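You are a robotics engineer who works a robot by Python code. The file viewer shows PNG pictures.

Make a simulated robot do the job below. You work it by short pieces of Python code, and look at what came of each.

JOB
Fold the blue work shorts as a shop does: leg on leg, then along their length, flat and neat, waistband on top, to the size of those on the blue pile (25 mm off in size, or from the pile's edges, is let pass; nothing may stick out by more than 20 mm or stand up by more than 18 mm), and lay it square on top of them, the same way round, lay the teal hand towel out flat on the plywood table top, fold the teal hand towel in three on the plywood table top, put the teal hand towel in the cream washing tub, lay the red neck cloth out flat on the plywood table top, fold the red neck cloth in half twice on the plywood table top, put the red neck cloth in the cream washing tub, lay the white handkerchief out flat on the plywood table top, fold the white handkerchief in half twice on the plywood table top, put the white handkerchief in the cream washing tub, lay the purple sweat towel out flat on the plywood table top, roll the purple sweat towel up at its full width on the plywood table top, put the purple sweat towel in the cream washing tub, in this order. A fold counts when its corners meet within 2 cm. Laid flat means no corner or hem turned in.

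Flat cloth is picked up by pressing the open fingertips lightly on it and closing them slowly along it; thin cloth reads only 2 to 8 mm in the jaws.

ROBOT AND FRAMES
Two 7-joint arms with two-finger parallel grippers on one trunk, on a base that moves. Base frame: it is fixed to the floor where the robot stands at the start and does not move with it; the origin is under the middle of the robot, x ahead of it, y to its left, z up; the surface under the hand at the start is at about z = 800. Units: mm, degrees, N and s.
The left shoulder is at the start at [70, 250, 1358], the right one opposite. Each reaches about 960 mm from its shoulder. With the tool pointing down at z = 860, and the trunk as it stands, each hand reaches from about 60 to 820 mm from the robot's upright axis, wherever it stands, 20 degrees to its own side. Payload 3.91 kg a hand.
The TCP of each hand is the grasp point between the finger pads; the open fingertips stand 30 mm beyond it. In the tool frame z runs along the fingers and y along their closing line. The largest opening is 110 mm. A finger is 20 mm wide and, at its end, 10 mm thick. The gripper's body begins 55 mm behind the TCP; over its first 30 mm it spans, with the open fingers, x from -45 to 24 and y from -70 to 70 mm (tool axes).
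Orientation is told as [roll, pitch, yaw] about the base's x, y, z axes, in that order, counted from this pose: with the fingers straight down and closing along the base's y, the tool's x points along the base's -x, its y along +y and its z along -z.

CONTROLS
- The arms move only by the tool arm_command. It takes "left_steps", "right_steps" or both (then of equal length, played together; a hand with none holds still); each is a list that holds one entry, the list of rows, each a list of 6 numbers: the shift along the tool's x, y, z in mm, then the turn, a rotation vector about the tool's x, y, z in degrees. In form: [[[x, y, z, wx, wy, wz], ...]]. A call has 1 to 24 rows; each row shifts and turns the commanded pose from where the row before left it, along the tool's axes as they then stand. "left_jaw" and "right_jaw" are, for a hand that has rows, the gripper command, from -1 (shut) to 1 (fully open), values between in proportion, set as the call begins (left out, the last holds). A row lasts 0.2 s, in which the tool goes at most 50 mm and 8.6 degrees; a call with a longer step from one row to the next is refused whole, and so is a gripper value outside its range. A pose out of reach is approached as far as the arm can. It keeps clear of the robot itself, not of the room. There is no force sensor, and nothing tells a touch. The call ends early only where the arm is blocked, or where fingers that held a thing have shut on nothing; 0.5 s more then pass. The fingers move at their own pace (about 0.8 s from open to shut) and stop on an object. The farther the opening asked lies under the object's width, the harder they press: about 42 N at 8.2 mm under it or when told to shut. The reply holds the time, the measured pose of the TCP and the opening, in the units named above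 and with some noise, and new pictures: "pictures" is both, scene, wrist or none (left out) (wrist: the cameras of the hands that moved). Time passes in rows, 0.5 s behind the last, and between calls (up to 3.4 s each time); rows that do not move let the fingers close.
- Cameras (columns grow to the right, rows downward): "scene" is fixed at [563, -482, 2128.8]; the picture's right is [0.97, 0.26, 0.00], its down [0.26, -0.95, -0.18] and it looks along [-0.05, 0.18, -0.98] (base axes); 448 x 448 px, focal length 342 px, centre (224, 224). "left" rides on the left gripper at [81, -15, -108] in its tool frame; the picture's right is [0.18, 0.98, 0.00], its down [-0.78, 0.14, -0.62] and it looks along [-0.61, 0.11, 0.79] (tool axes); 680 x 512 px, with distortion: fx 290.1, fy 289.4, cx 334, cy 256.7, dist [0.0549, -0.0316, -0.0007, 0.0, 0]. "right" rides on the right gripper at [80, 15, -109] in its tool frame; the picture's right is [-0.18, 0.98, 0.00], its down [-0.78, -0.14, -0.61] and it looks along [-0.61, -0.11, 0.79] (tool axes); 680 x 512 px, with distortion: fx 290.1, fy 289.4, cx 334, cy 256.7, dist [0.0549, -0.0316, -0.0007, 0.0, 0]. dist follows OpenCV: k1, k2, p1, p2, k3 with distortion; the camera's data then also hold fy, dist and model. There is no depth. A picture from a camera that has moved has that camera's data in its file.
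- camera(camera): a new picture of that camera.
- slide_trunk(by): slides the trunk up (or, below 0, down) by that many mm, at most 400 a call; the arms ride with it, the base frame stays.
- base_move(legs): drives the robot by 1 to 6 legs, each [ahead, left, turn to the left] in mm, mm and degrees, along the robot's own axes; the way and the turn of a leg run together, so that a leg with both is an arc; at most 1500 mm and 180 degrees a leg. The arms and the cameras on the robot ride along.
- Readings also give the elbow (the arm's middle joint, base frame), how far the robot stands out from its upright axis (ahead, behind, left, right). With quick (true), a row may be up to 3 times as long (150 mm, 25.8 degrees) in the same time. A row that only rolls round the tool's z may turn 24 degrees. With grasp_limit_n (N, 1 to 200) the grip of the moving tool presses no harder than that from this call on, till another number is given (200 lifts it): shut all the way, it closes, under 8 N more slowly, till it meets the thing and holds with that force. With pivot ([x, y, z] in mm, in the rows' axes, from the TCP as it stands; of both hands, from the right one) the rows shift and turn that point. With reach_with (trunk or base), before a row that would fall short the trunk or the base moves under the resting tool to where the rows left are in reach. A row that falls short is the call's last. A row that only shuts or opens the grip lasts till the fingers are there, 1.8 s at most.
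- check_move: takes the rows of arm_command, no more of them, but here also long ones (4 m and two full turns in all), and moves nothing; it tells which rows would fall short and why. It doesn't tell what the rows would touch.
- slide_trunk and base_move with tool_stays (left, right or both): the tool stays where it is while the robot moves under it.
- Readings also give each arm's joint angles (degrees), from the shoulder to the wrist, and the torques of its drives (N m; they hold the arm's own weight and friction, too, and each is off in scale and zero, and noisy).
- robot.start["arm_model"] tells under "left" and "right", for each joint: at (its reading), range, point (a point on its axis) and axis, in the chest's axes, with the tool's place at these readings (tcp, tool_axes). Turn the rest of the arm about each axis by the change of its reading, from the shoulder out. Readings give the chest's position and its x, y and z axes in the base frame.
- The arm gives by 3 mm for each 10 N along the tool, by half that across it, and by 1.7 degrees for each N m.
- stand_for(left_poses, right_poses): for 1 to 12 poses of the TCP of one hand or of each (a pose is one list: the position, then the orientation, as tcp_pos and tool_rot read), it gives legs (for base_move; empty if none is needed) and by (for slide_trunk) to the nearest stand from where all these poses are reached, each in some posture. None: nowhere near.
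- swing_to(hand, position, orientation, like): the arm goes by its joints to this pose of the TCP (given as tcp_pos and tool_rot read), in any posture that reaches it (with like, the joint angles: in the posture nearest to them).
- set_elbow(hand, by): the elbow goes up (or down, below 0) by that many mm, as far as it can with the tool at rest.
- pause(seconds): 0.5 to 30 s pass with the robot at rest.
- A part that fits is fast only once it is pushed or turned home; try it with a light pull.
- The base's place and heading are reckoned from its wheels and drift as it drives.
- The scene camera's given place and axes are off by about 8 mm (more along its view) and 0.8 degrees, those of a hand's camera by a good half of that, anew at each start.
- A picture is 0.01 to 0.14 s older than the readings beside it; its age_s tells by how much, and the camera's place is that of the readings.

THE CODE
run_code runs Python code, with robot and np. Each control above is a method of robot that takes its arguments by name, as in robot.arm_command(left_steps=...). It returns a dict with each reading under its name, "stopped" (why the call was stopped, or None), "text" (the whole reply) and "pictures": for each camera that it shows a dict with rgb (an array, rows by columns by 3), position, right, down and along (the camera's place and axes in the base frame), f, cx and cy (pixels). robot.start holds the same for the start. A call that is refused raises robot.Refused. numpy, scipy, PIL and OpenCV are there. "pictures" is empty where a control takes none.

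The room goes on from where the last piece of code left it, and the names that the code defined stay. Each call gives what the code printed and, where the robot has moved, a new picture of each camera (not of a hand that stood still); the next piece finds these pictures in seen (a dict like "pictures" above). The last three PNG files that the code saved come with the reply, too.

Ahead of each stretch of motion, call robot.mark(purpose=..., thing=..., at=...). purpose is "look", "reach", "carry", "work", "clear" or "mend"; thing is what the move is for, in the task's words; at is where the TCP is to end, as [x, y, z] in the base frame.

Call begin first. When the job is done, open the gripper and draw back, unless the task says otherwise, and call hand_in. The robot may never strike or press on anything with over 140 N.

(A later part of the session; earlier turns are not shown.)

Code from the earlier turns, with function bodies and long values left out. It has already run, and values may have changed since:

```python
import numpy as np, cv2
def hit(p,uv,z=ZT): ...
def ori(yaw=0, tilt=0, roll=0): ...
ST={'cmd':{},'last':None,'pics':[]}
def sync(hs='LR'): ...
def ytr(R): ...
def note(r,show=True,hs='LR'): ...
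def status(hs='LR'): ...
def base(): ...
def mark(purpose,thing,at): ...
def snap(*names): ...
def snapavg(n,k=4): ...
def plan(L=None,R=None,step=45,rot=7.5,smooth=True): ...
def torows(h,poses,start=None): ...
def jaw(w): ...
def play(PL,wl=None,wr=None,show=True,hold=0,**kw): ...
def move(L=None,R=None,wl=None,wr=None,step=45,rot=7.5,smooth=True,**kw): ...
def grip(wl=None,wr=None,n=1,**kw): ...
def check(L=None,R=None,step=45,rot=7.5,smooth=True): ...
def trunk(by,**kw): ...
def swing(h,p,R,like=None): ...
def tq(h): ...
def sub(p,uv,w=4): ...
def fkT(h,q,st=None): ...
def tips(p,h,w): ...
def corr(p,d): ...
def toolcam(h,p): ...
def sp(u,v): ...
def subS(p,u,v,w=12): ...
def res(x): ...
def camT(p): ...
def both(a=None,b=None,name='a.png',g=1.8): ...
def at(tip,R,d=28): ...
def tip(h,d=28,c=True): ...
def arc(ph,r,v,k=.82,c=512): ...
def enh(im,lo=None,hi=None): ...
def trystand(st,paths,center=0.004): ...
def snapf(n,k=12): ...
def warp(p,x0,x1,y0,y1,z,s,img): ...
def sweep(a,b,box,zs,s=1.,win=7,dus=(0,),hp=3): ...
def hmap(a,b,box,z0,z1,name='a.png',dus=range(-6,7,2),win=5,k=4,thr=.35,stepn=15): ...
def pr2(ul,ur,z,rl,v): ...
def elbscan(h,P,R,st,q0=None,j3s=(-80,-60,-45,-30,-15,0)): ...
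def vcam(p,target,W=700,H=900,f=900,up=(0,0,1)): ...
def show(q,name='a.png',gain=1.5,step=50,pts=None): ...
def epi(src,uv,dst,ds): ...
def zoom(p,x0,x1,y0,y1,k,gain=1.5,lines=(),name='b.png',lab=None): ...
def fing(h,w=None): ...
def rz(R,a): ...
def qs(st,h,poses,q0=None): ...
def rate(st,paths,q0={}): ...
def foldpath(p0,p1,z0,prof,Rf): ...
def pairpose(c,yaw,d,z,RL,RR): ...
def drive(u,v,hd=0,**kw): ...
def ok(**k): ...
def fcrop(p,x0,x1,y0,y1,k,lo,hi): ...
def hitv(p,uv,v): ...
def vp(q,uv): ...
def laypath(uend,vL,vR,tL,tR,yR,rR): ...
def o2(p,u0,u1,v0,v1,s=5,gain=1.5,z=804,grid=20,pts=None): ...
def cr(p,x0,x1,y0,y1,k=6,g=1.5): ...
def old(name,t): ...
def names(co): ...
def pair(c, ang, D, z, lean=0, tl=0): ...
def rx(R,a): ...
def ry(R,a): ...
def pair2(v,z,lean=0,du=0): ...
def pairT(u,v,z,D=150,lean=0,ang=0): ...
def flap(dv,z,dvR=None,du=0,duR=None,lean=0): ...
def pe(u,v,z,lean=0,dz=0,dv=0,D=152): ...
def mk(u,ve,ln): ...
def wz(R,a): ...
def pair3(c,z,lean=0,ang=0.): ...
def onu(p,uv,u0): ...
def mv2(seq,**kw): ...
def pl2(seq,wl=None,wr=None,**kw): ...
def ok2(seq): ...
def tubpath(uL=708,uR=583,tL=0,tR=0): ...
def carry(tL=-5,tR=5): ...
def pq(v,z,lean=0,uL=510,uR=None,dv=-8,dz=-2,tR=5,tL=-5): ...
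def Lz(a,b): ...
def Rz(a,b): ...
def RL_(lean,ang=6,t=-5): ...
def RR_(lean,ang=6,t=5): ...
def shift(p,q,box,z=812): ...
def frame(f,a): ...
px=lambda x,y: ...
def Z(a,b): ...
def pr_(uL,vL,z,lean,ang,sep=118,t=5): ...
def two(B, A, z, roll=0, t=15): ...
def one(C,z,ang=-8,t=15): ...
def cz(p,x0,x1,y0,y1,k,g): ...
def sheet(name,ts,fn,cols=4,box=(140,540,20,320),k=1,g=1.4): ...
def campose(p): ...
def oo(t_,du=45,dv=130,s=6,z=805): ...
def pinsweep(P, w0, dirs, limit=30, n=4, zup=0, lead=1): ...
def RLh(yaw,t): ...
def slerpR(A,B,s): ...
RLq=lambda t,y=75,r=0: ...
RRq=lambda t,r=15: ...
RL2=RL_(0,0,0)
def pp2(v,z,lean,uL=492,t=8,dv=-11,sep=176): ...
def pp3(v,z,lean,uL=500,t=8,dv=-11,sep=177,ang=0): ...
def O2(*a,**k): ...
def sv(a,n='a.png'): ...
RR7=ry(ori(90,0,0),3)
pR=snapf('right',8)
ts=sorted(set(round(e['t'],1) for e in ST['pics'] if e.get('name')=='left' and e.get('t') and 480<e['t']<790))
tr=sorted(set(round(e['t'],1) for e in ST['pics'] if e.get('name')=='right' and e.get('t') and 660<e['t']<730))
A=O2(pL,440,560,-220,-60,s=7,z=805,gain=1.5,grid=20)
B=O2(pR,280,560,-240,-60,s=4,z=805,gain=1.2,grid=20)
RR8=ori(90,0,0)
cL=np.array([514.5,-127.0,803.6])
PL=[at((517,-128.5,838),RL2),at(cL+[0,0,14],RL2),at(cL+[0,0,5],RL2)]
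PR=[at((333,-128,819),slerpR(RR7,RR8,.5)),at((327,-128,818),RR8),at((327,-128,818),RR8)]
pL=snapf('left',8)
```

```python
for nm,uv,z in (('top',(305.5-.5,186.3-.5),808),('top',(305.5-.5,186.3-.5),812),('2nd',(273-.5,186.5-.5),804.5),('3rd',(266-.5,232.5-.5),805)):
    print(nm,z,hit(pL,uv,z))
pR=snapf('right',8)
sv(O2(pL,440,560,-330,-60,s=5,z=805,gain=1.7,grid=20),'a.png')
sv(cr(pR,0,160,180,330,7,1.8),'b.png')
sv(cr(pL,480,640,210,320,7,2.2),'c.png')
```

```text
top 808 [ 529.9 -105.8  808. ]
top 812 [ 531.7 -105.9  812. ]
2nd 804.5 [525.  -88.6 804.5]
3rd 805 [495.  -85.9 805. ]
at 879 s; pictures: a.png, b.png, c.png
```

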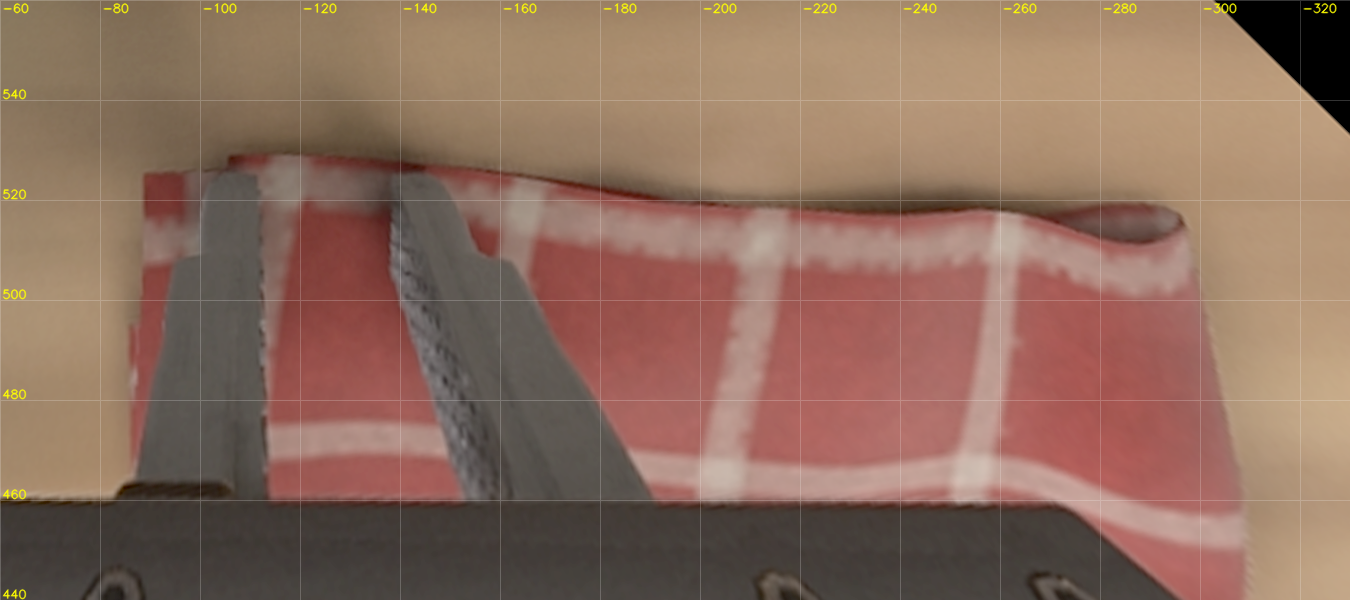

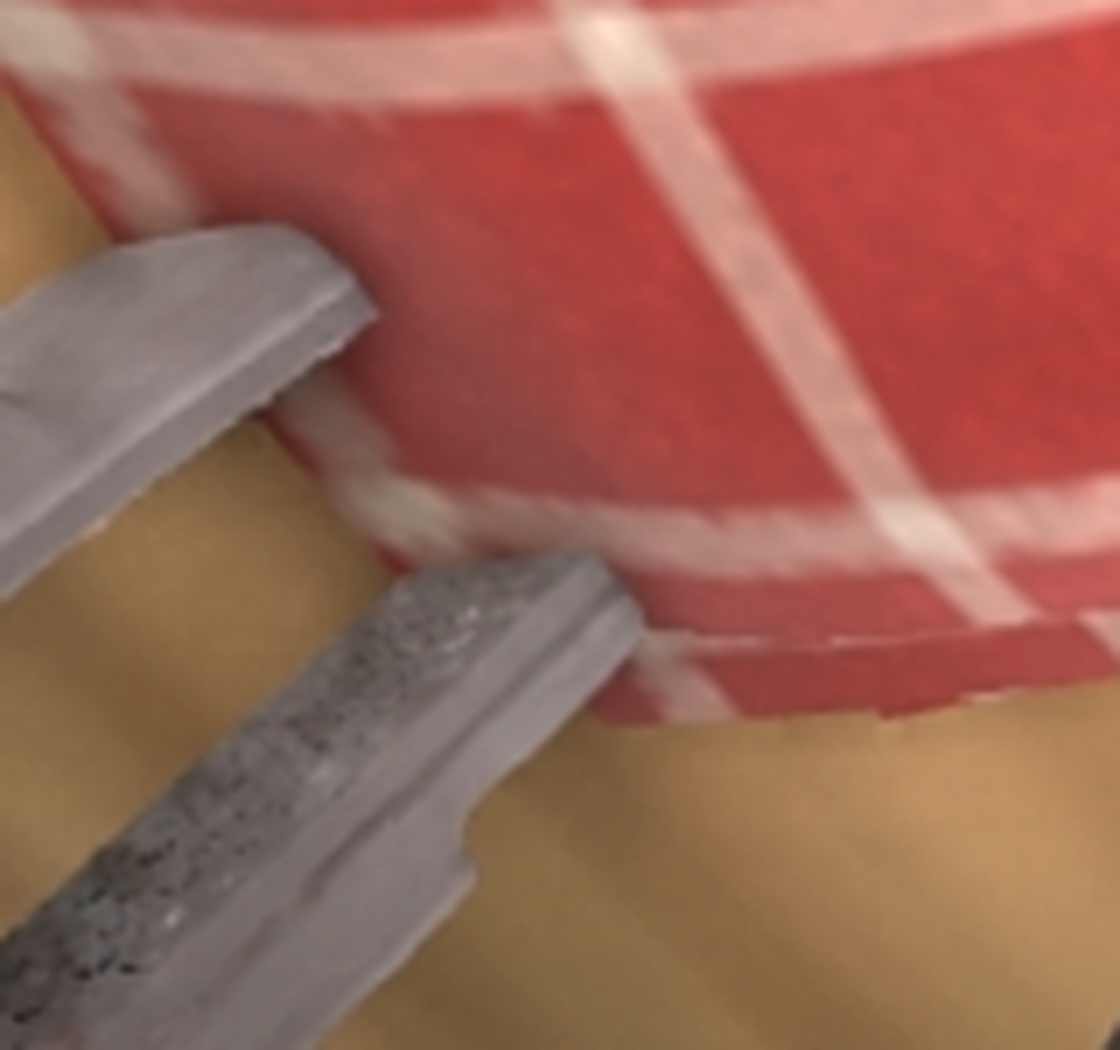

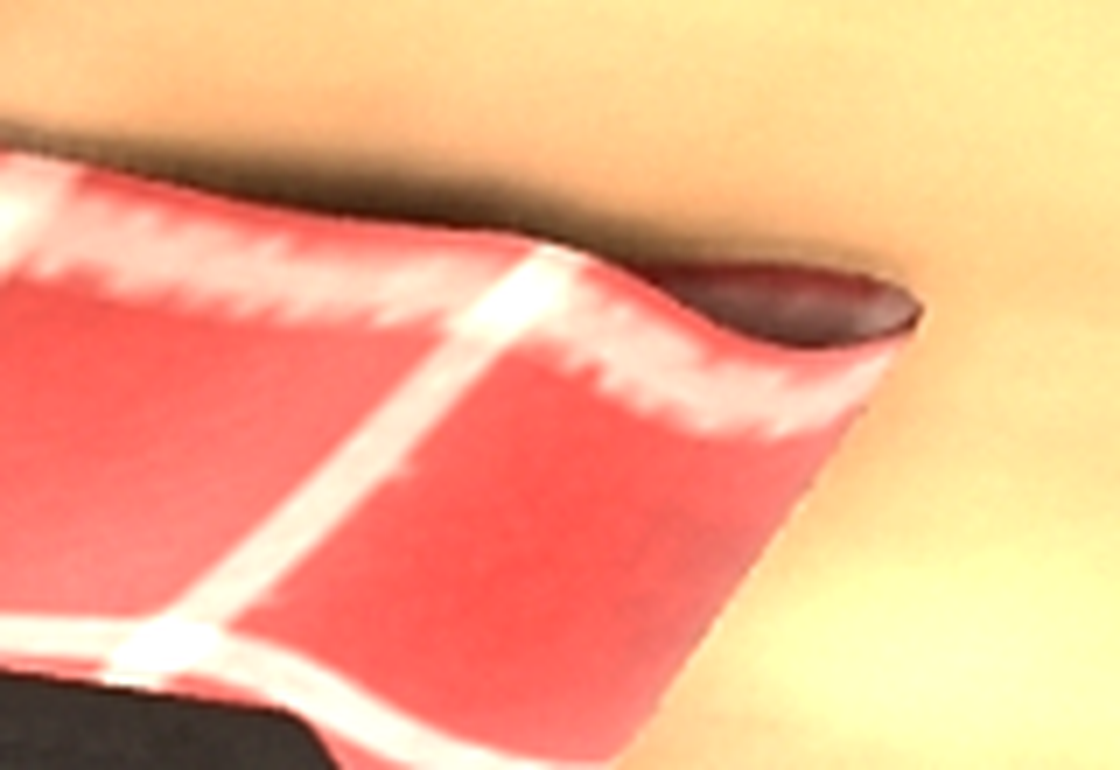

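```python
c0=np.array([514.5,-127.0,807.7])
PL=[at(c0,RL2),at(c0+[0,6,0],RL2),at(c0+[0,12,0],RL2)]
if ok(L=PL):
    mark('work','red neck cloth: top corner',PL[-1][0])
    play({'L':PL},None,None,hold=1)
pL=snapf('left',8)
sv(O2(pL,440,560,-330,-60,s=5,z=805,gain=1.7,grid=20),'a.png')
print(tip('L',c=False))
```

```text
1 rows: every row is in reach
L t 879.9 [ 514.2 -114.7  835.4] [180.   -0.1   0. ] err [-0.3  0.3 -0.3] 0.1 w 25.6 q [  60   27  -96   81   65  -68 -119] elb [ 330.  173. 1177.]
[ 514.2 -114.7  807.4]
at 880 s; pictures: scene, left, _o.png, a.png
```

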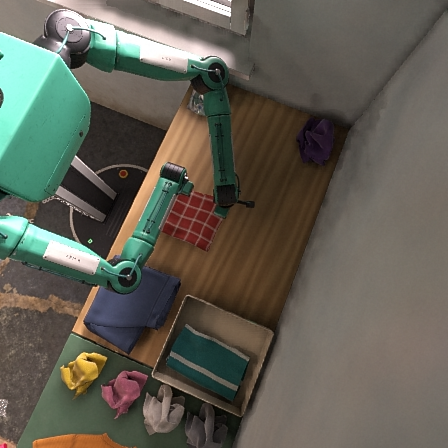

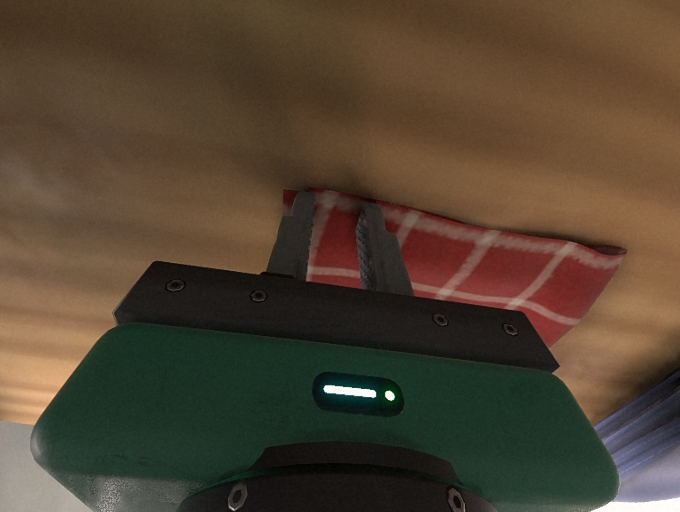

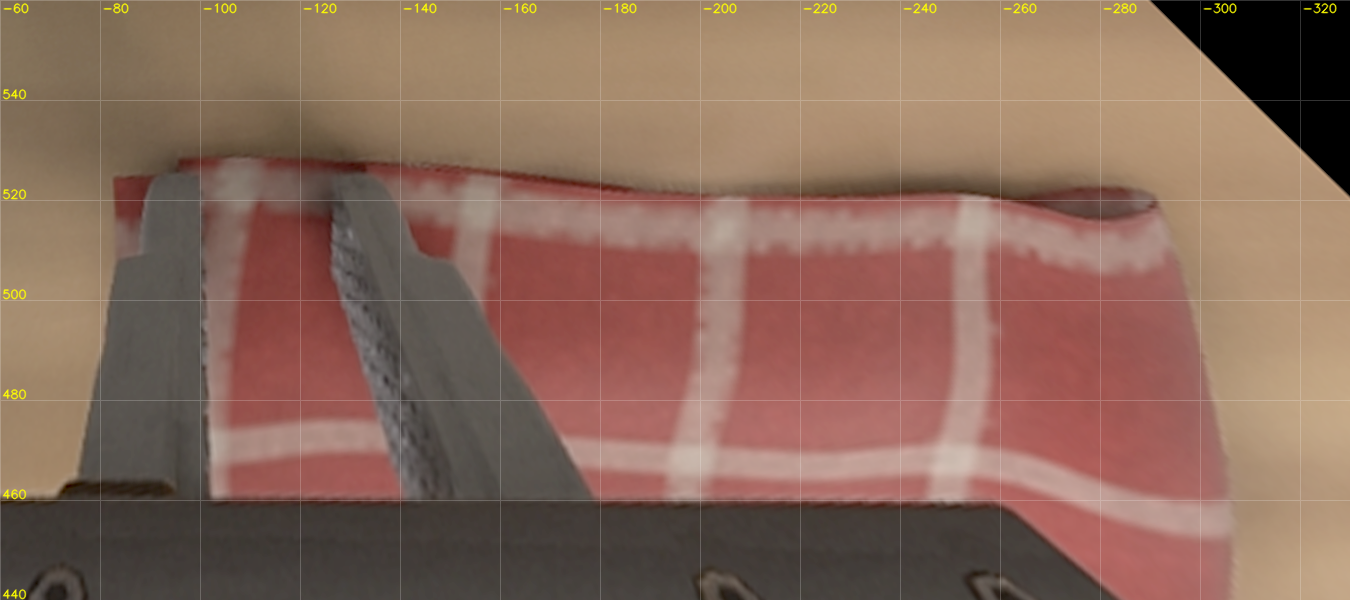

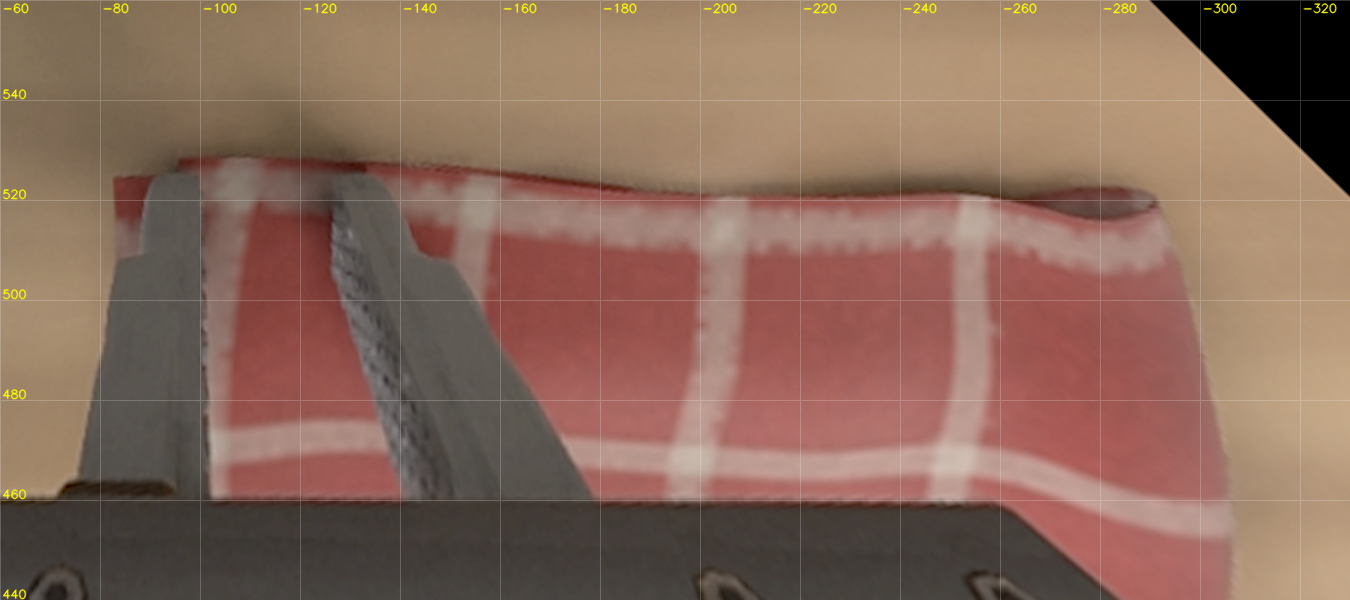

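```python
cL=np.array([514.5,-115.0,803.8])
PS=pinsweep({'L':(cL,RL2)},26,{'L':(0,-1)},n=3)
if ok(L=[at(cL,RL2)]+PS['L']):
    mark('mend','red neck cloth: top pair corners',PS['L'][-1][0])
    play({'L':[at(cL,RL2)]},None,None,hold=1)
    play(PS,0,None,hold=2,grasp_limit_n=30)
    c2=tip('L')
    P=[at(c2+[-2,0,7],RL2),at(c2+[-10,0,12],RL2)]
    if ok(L=P): play({'L':P},None,None,hold=1)
pL=snapf('left',8);pR=snapf('right',6)
sv(cr(pL,230,640,120,320,3,1.8),'a.png')
sv(cr(pR,0,420,100,330,3,1.4),'b.png')
print(tip('L',c=False))
```

```text
1 rows: every row is in reach
L t 880.5 [ 514.2 -114.8  835.1] [180.  -0.   0.] err [-0.3  0.2  3.3] 0.0 w 25.6 q [  60   27  -96   81   65  -67 -119] elb [ 331.  172. 1177.]
L t 881.6 [ 515.1 -126.1  834.9] [179.9   0.2   0.1] err [0.6 0.9 3.1] 0.2 w 10.6 q [  60   25  -96   80   65  -68 -119] elb [ 334.  162. 1174.]
1 rows: every row is in reach
L t 882.6 [ 504.6 -126.4  843.8] [180.  -0.   0.] err [ 0.1  0.6 -0. ] 0.0 w 1.6 q [  61   26  -96   84   64  -69 -116] elb [ 332.  171. 1178.]
[ 504.6 -126.4  815.8]
at 883 s; pictures: scene, left, a.png, b.png
```

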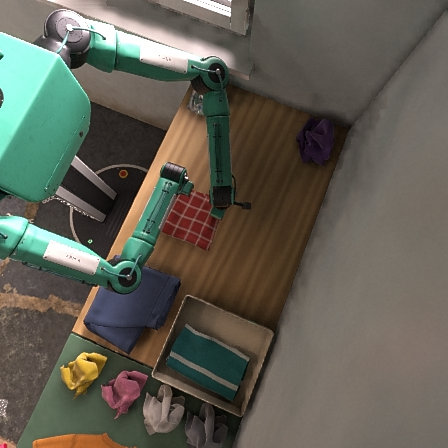

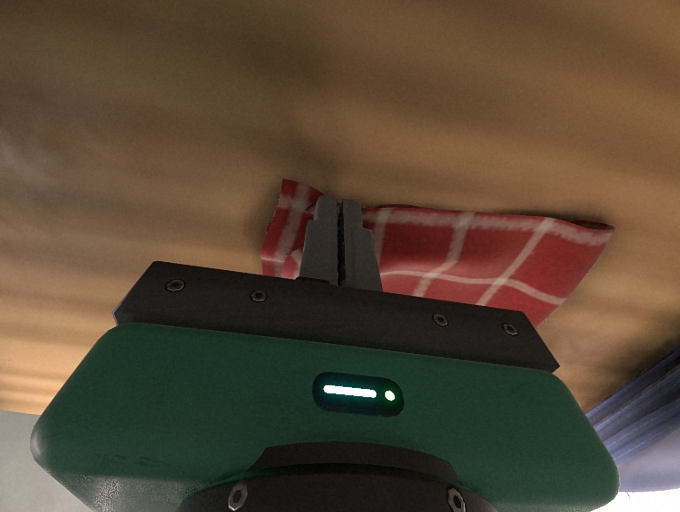

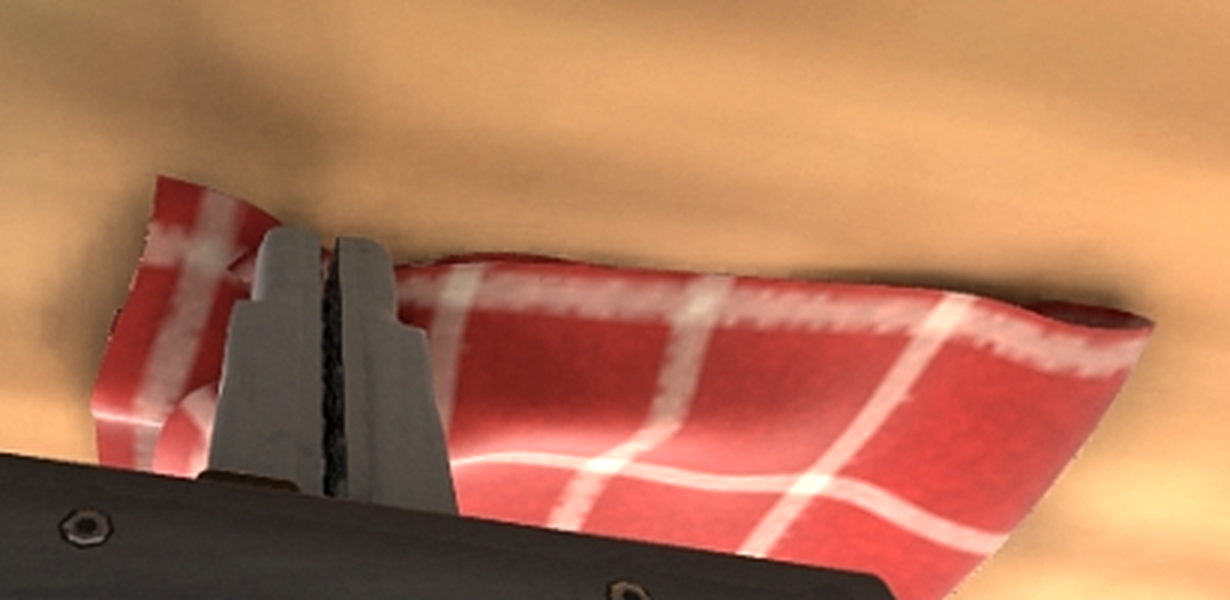

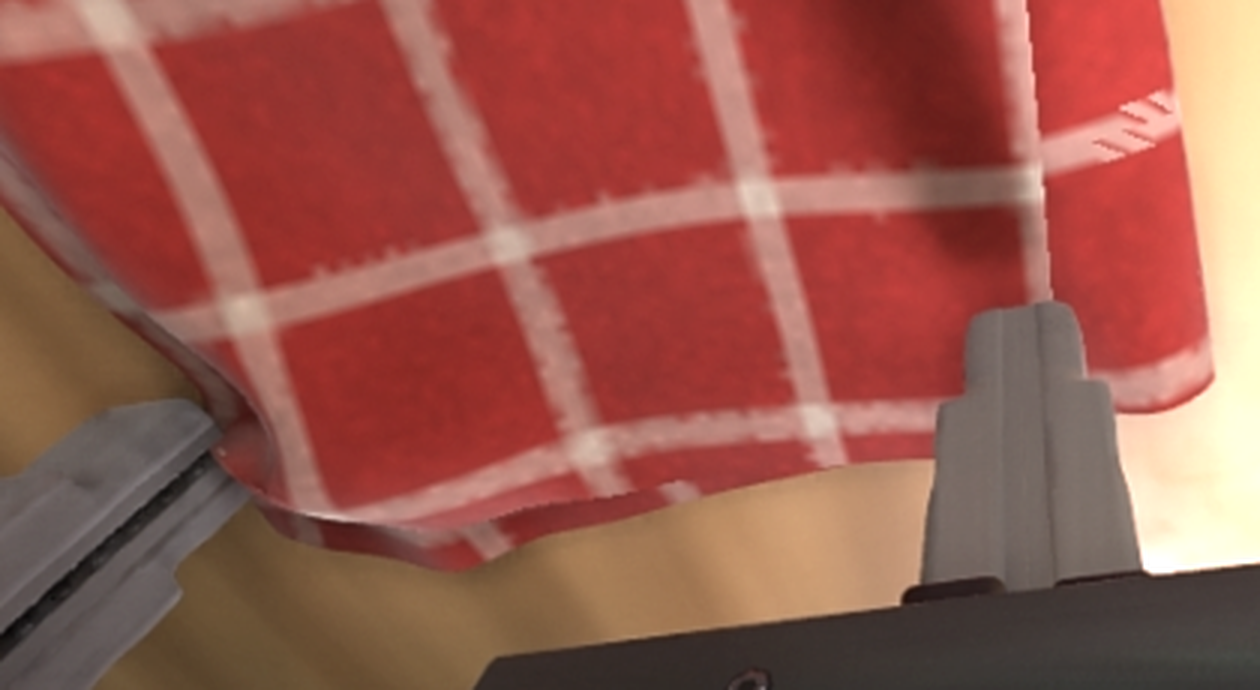

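```python
P=[at((513,-127,813),RL2),at((516.5,-127,810),RL2)]
if ok(L=P):
    play({'L':P},None,None)
    play({'L':[at((516.5,-127,809.5),RL2),at((516.5,-127,809.5),RL2),at((516.5,-127,811),RL2)]},48,None,hold=1)
pL=snapf('left',8);pR=snapf('right',6)
sv(O2(pL,440,560,-330,-60,s=5,z=805,gain=1.7,grid=20),'a.png')
sv(cr(pR,0,420,100,330,3,1.4),'b.png')
print(tip('L',c=False))
```

```text
1 rows: every row is in reach
L t 883.3 [ 516.7 -126.8  839.6] [-180.     0.2    0.1] err [0.2 0.2 1.6] 0.2 w 1.6 q [  60   25  -96   80   65  -68 -119] elb [ 334.  163. 1176.]
L t 884.5 [ 516.2 -126.3  838.4] [179.9  -0.2  -0.1] err [-0.3  0.7 -0.6] 0.2 w 48.3 q [  60   25  -96   81   65  -68 -118] elb [ 333.  164. 1176.]
[ 516.3 -126.3  810.4]
at 885 s; pictures: scene, left, _o.png, a.png, b.png
```

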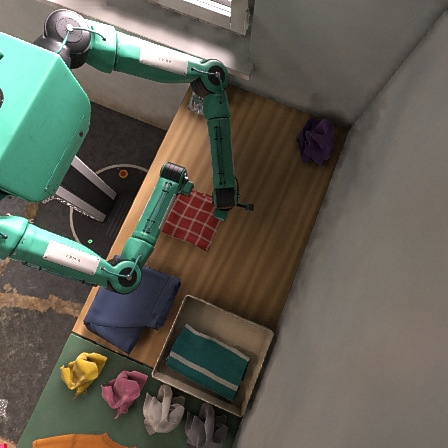

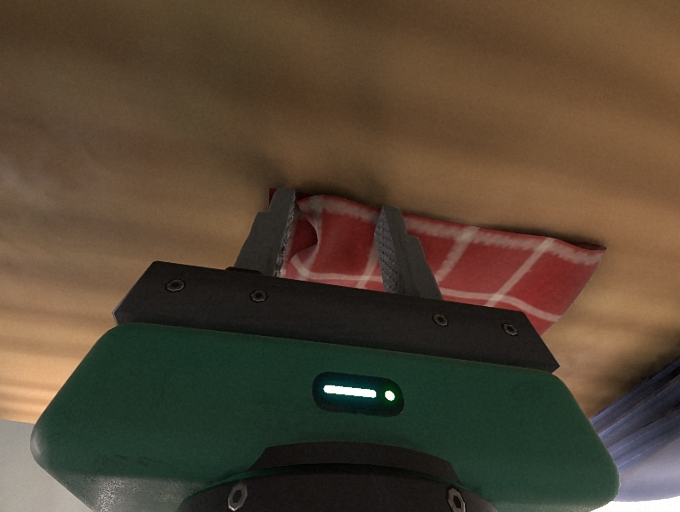

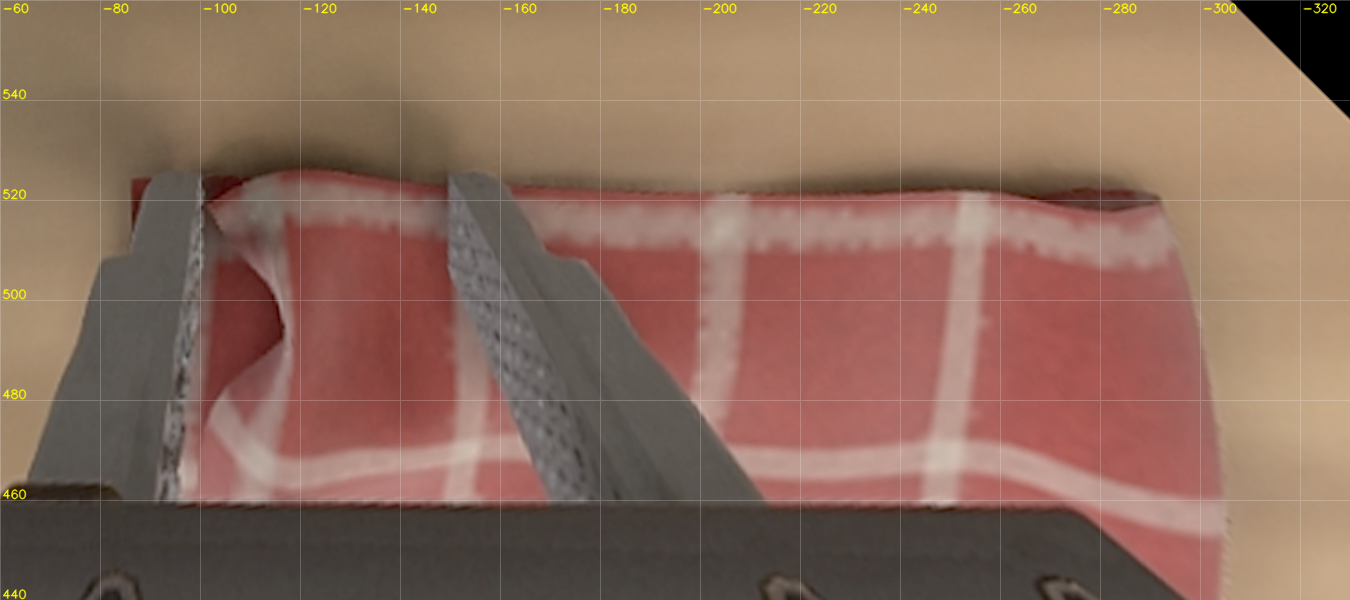

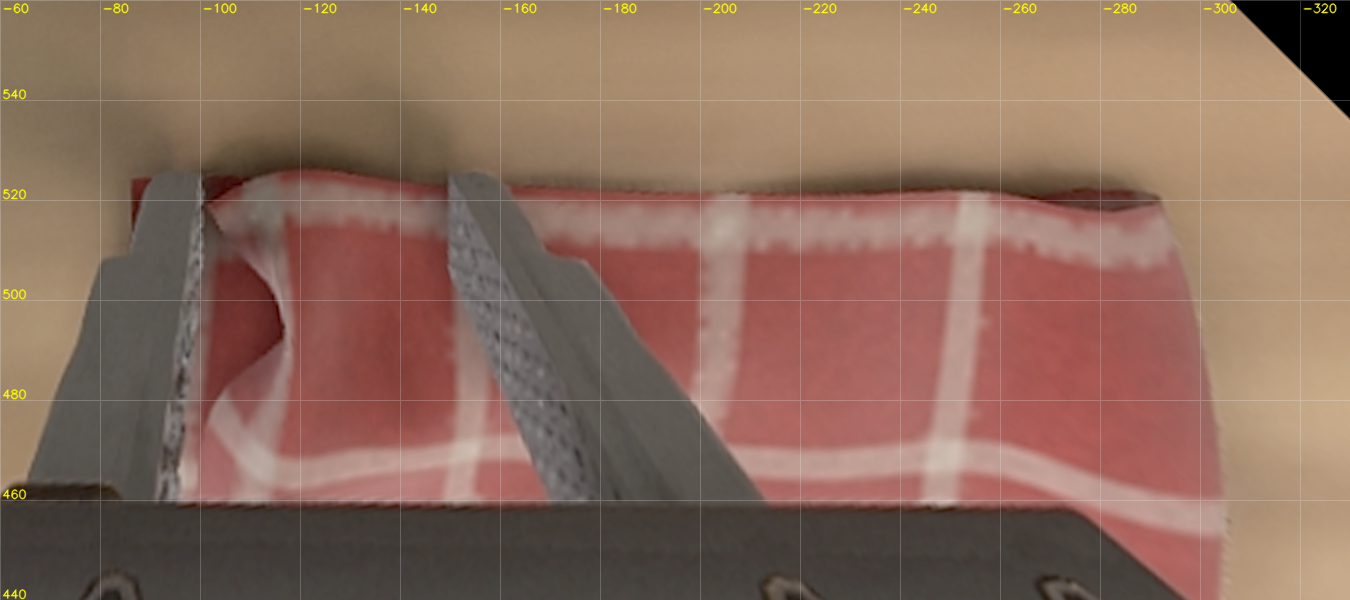

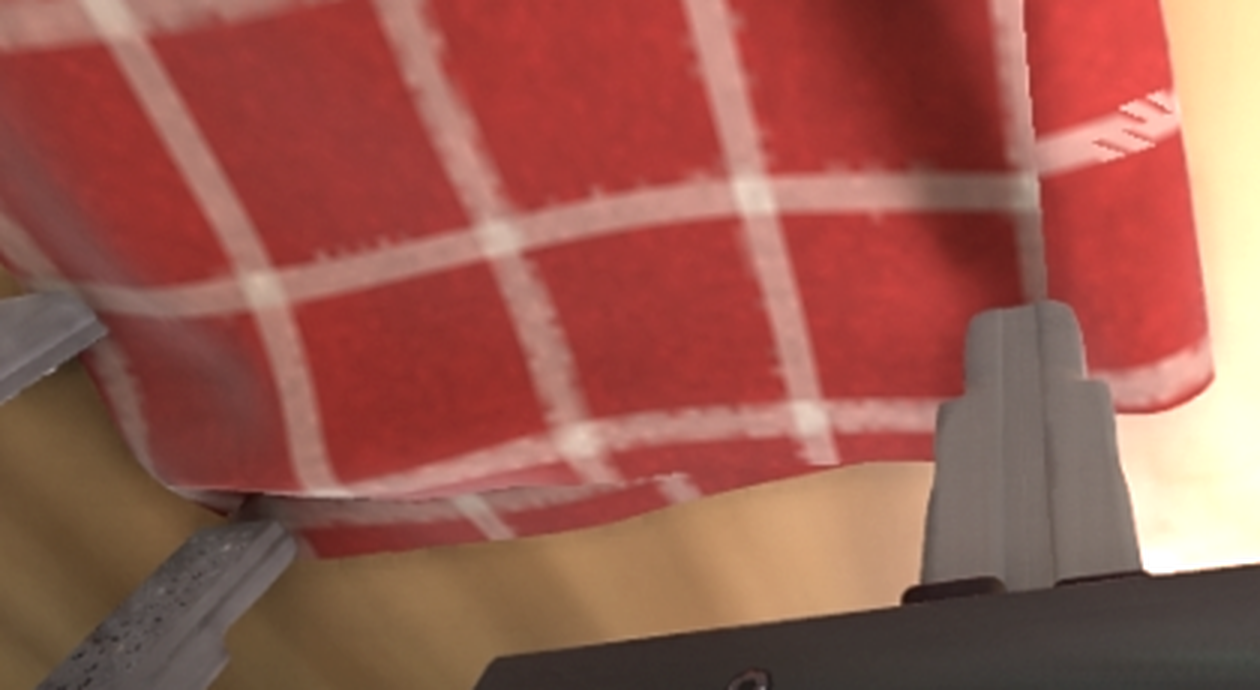

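```python
P=[at((516.5,-126,824),RL2),at((516.5,-129,838),RL2)]
if ok(L=P):
    play({'L':P},42,None,hold=1)
pL=snapf('left',8);pR=snapf('right',6)
sv(O2(pL,440,560,-330,-60,s=5,z=805,gain=1.7,grid=20),'a.png')
sv(cr(pR,0,420,100,330,3,1.4),'b.png')
print(tip('L',c=False))
```

```text
1 rows: every row is in reach
L t 885.7 [ 516.3 -128.5  865.7] [179.9  -0.1   0. ] err [-0.2  0.5 -0.3] 0.1 w 42.2 q [  63   26  -96   84   66  -70 -117] elb [ 339.  171. 1191.]
[ 516.3 -128.5  837.7]
at 886 s; pictures: scene, left, _o.png, a.png, b.png
```

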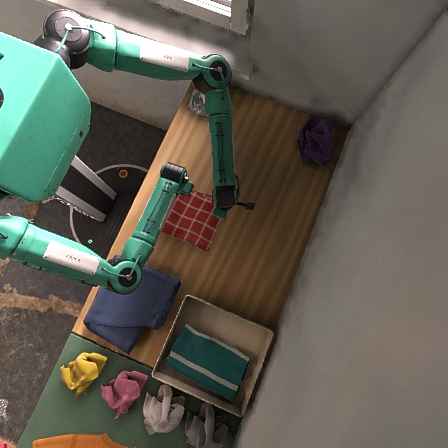

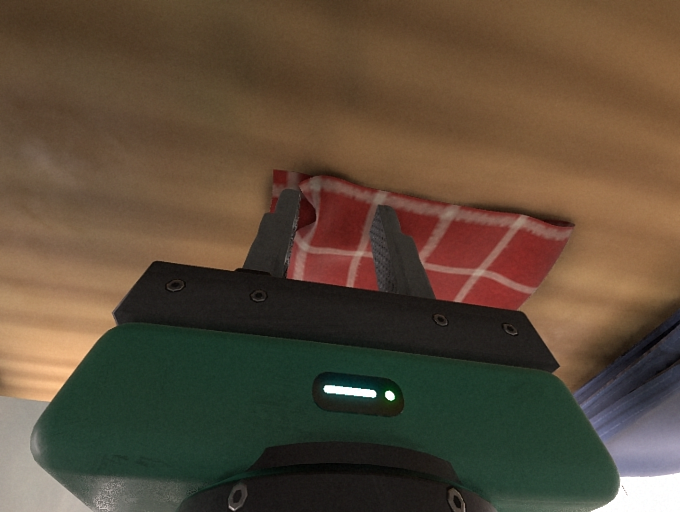

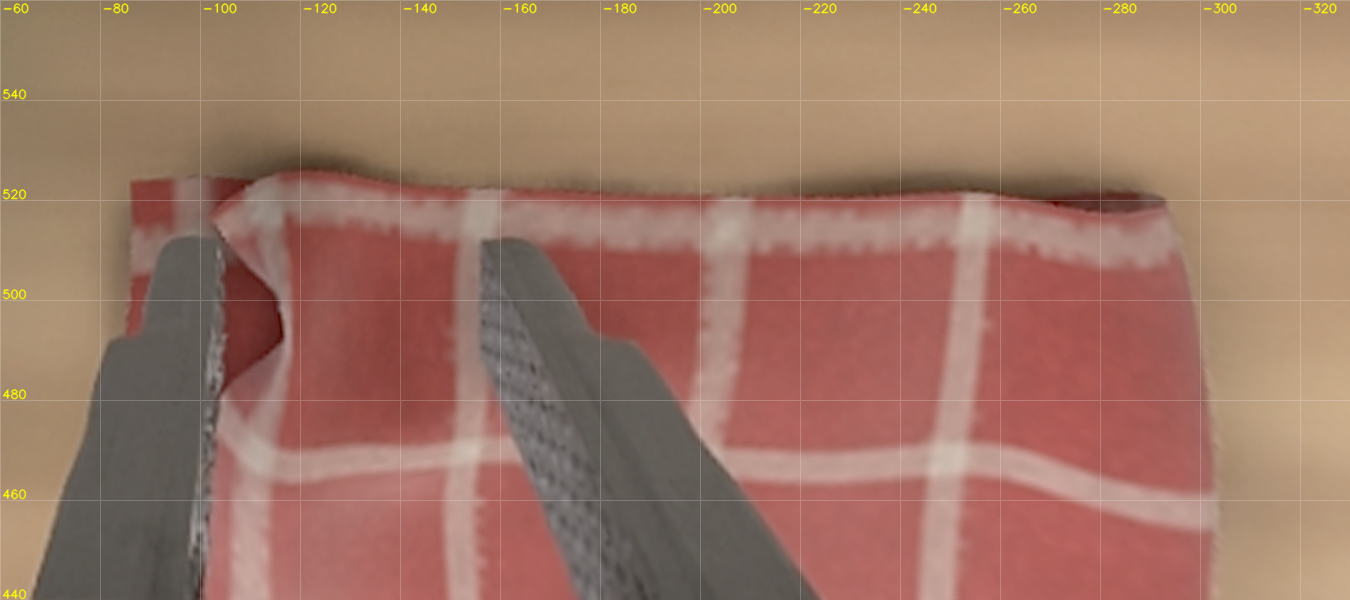

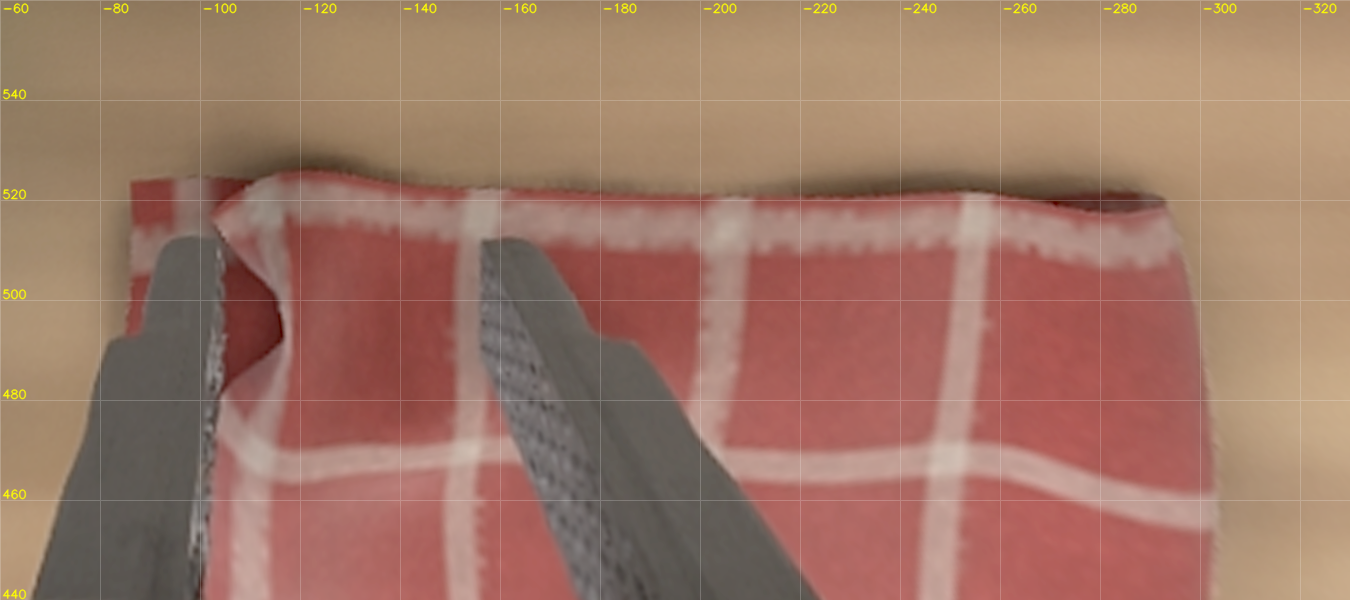

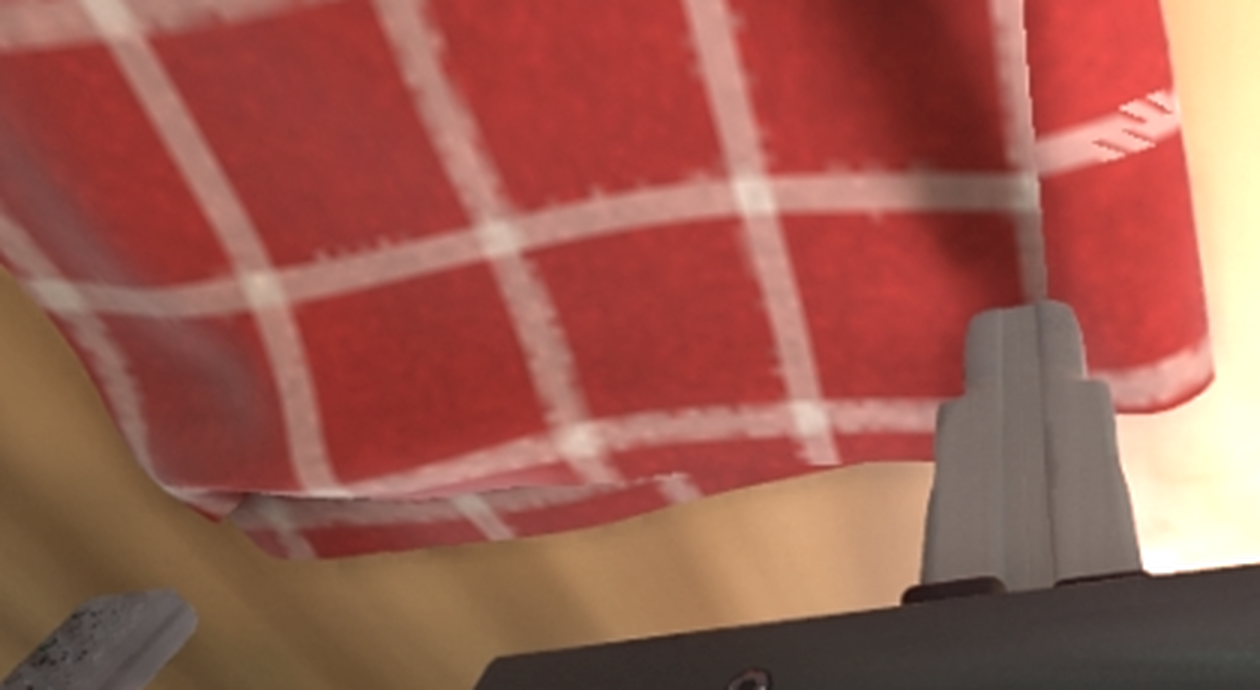

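```python
cL=np.array([515.5,-156.0,805.0])
P=[at((515.5,-138,824),RL2),at((515.5,-145,816),RL2),at((515.5,-152,810),RL2),at(cL,RL2)]
if ok(L=P):
    mark('mend','red neck cloth: top pair corners',P[-1][0])
    play({'L':P},46,None,hold=1)
pL=snapf('left',8);pR=snapf('right',6)
sv(O2(pL,440,560,-330,-60,s=5,z=805,gain=1.7,grid=20),'a.png')
sv(cr(pR,0,420,100,330,3,1.4),'b.png')
print(tip('L',c=False))
```

```text
1 rows: every row is in reach
L t 886.8 [ 515.7 -155.3  835.3] [179.9  -0.1   0. ] err [0.2 0.7 2.3] 0.1 w 46.1 q [  60   22  -97   78   65  -68 -117] elb [ 342.  141. 1171.]
[ 515.7 -155.3  807.3]
at 887 s; pictures: scene, left, _o.png, a.png, b.png
```

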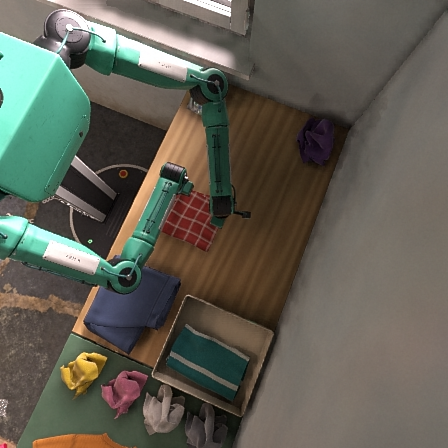

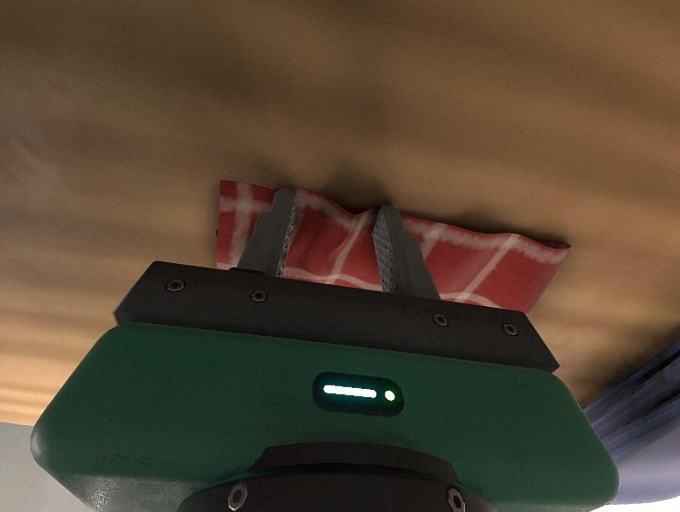

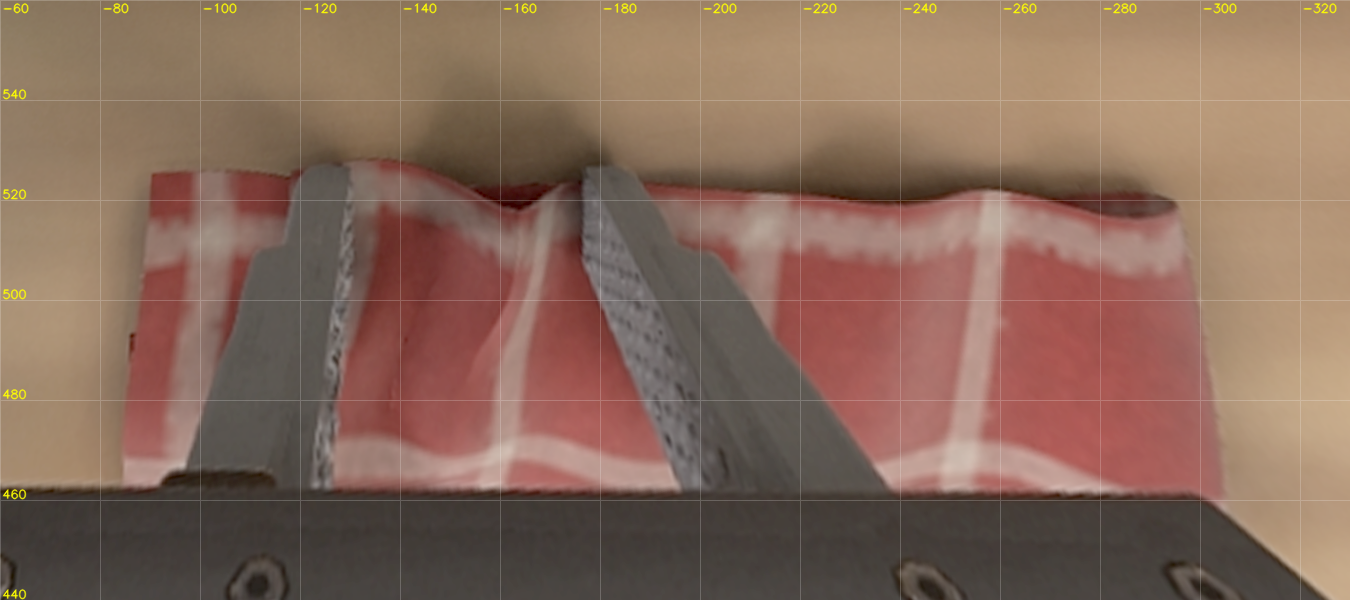

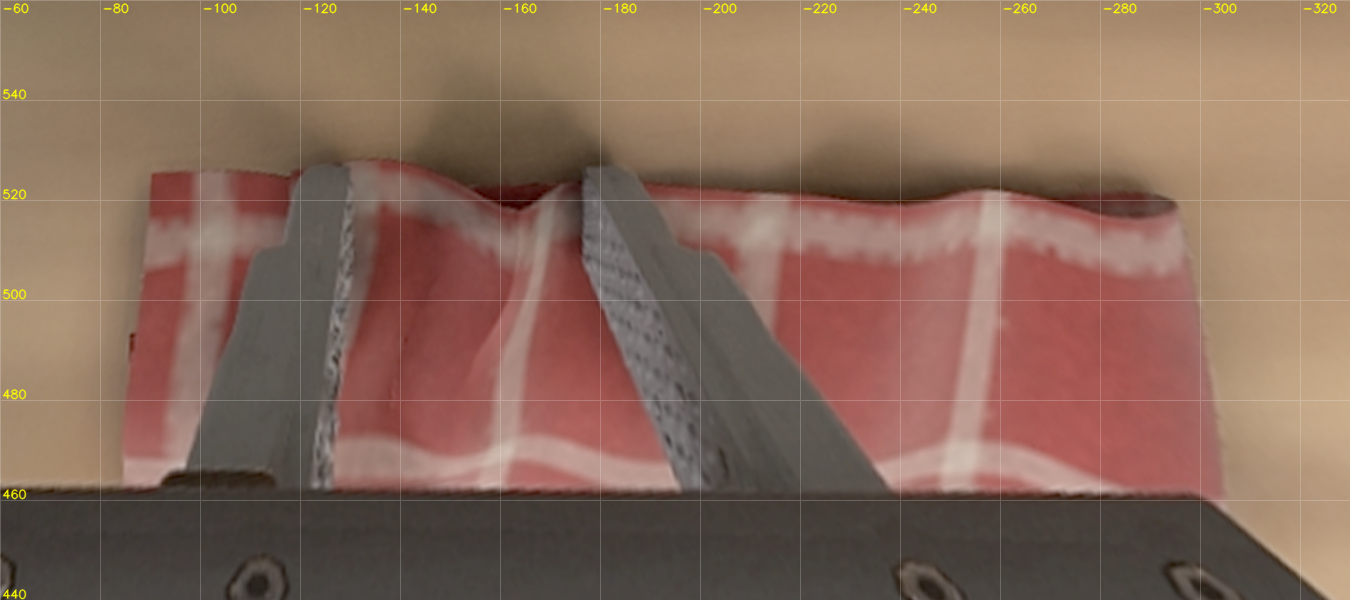

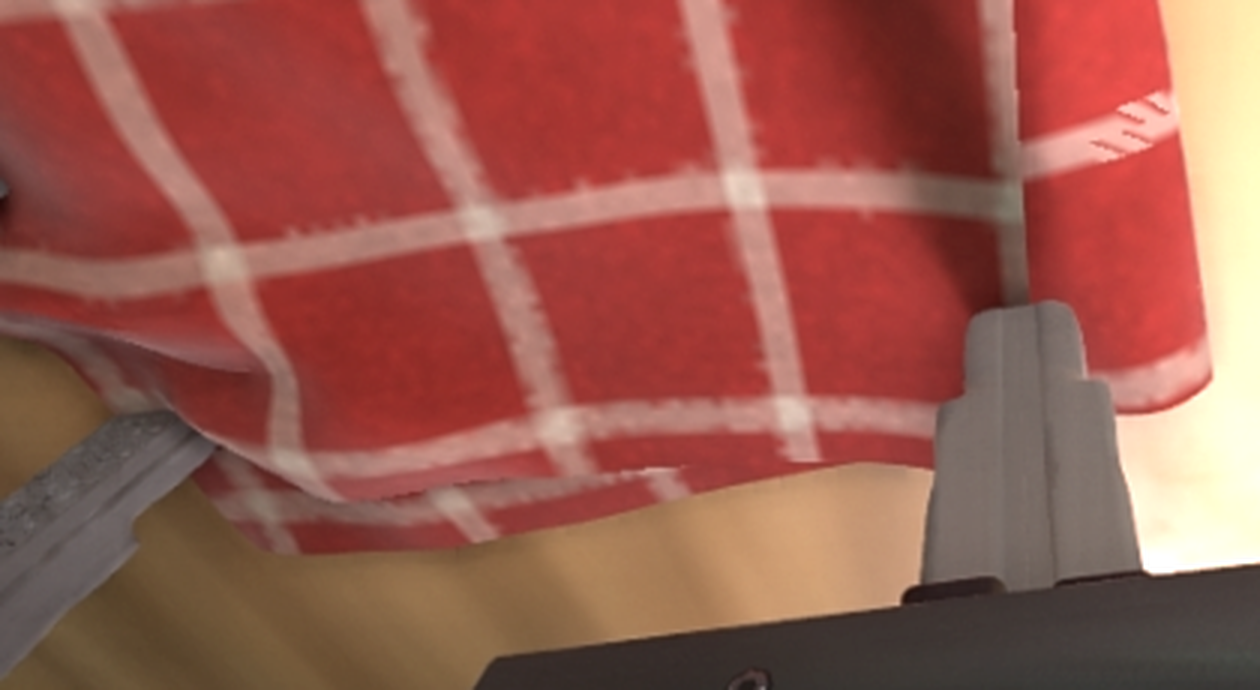

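```python
c1=cL+[0,6.5,-0.5]
if ok(L=[at(c1,RL2)]):
    play({'L':[at(cL+[0,3,0],RL2),at(c1,RL2)]},59,None,hold=1)
p1=snapf('left',6)
A=O2(p1,440,560,-330,-60,s=4,z=805,gain=1.7,grid=20)
PS=pinsweep({'L':(c1,RL2)},59,{'L':(0,-1)},n=4)
if ok(L=PS['L']):
    play(PS,0,None,hold=3,grasp_limit_n=40)
pL=snapf('left',8);pR=snapf('right',6)
B=O2(pL,440,560,-330,-60,s=4,z=805,gain=1.7,grid=20)
sv(np.vstack([A,B]),'a.png')
sv(cr(pR,0,420,100,330,3,1.4),'b.png')
print(tip('L',c=False))
```

```text
1 rows: every row is in reach
L t 887.5 [ 516.  -151.2  835.1] [179.9  -0.1   0.2] err [ 0.5 -1.7  2.6] 0.2 w 59.2 q [  60   22  -96   79   65  -68 -117] elb [ 340.  144. 1172.]
1 rows: every row is in reach
L t 890.5 [ 515.9 -178.   834.9] [179.8  -0.    0. ] err [0.4 0.  2.4] 0.2 w 3.2 q [  60   19  -96   77   65  -69 -116] elb [ 346.  121. 1167.]
[ 515.9 -178.   806.9]
at 891 s; pictures: scene, left, _o.png, a.png, b.png
```

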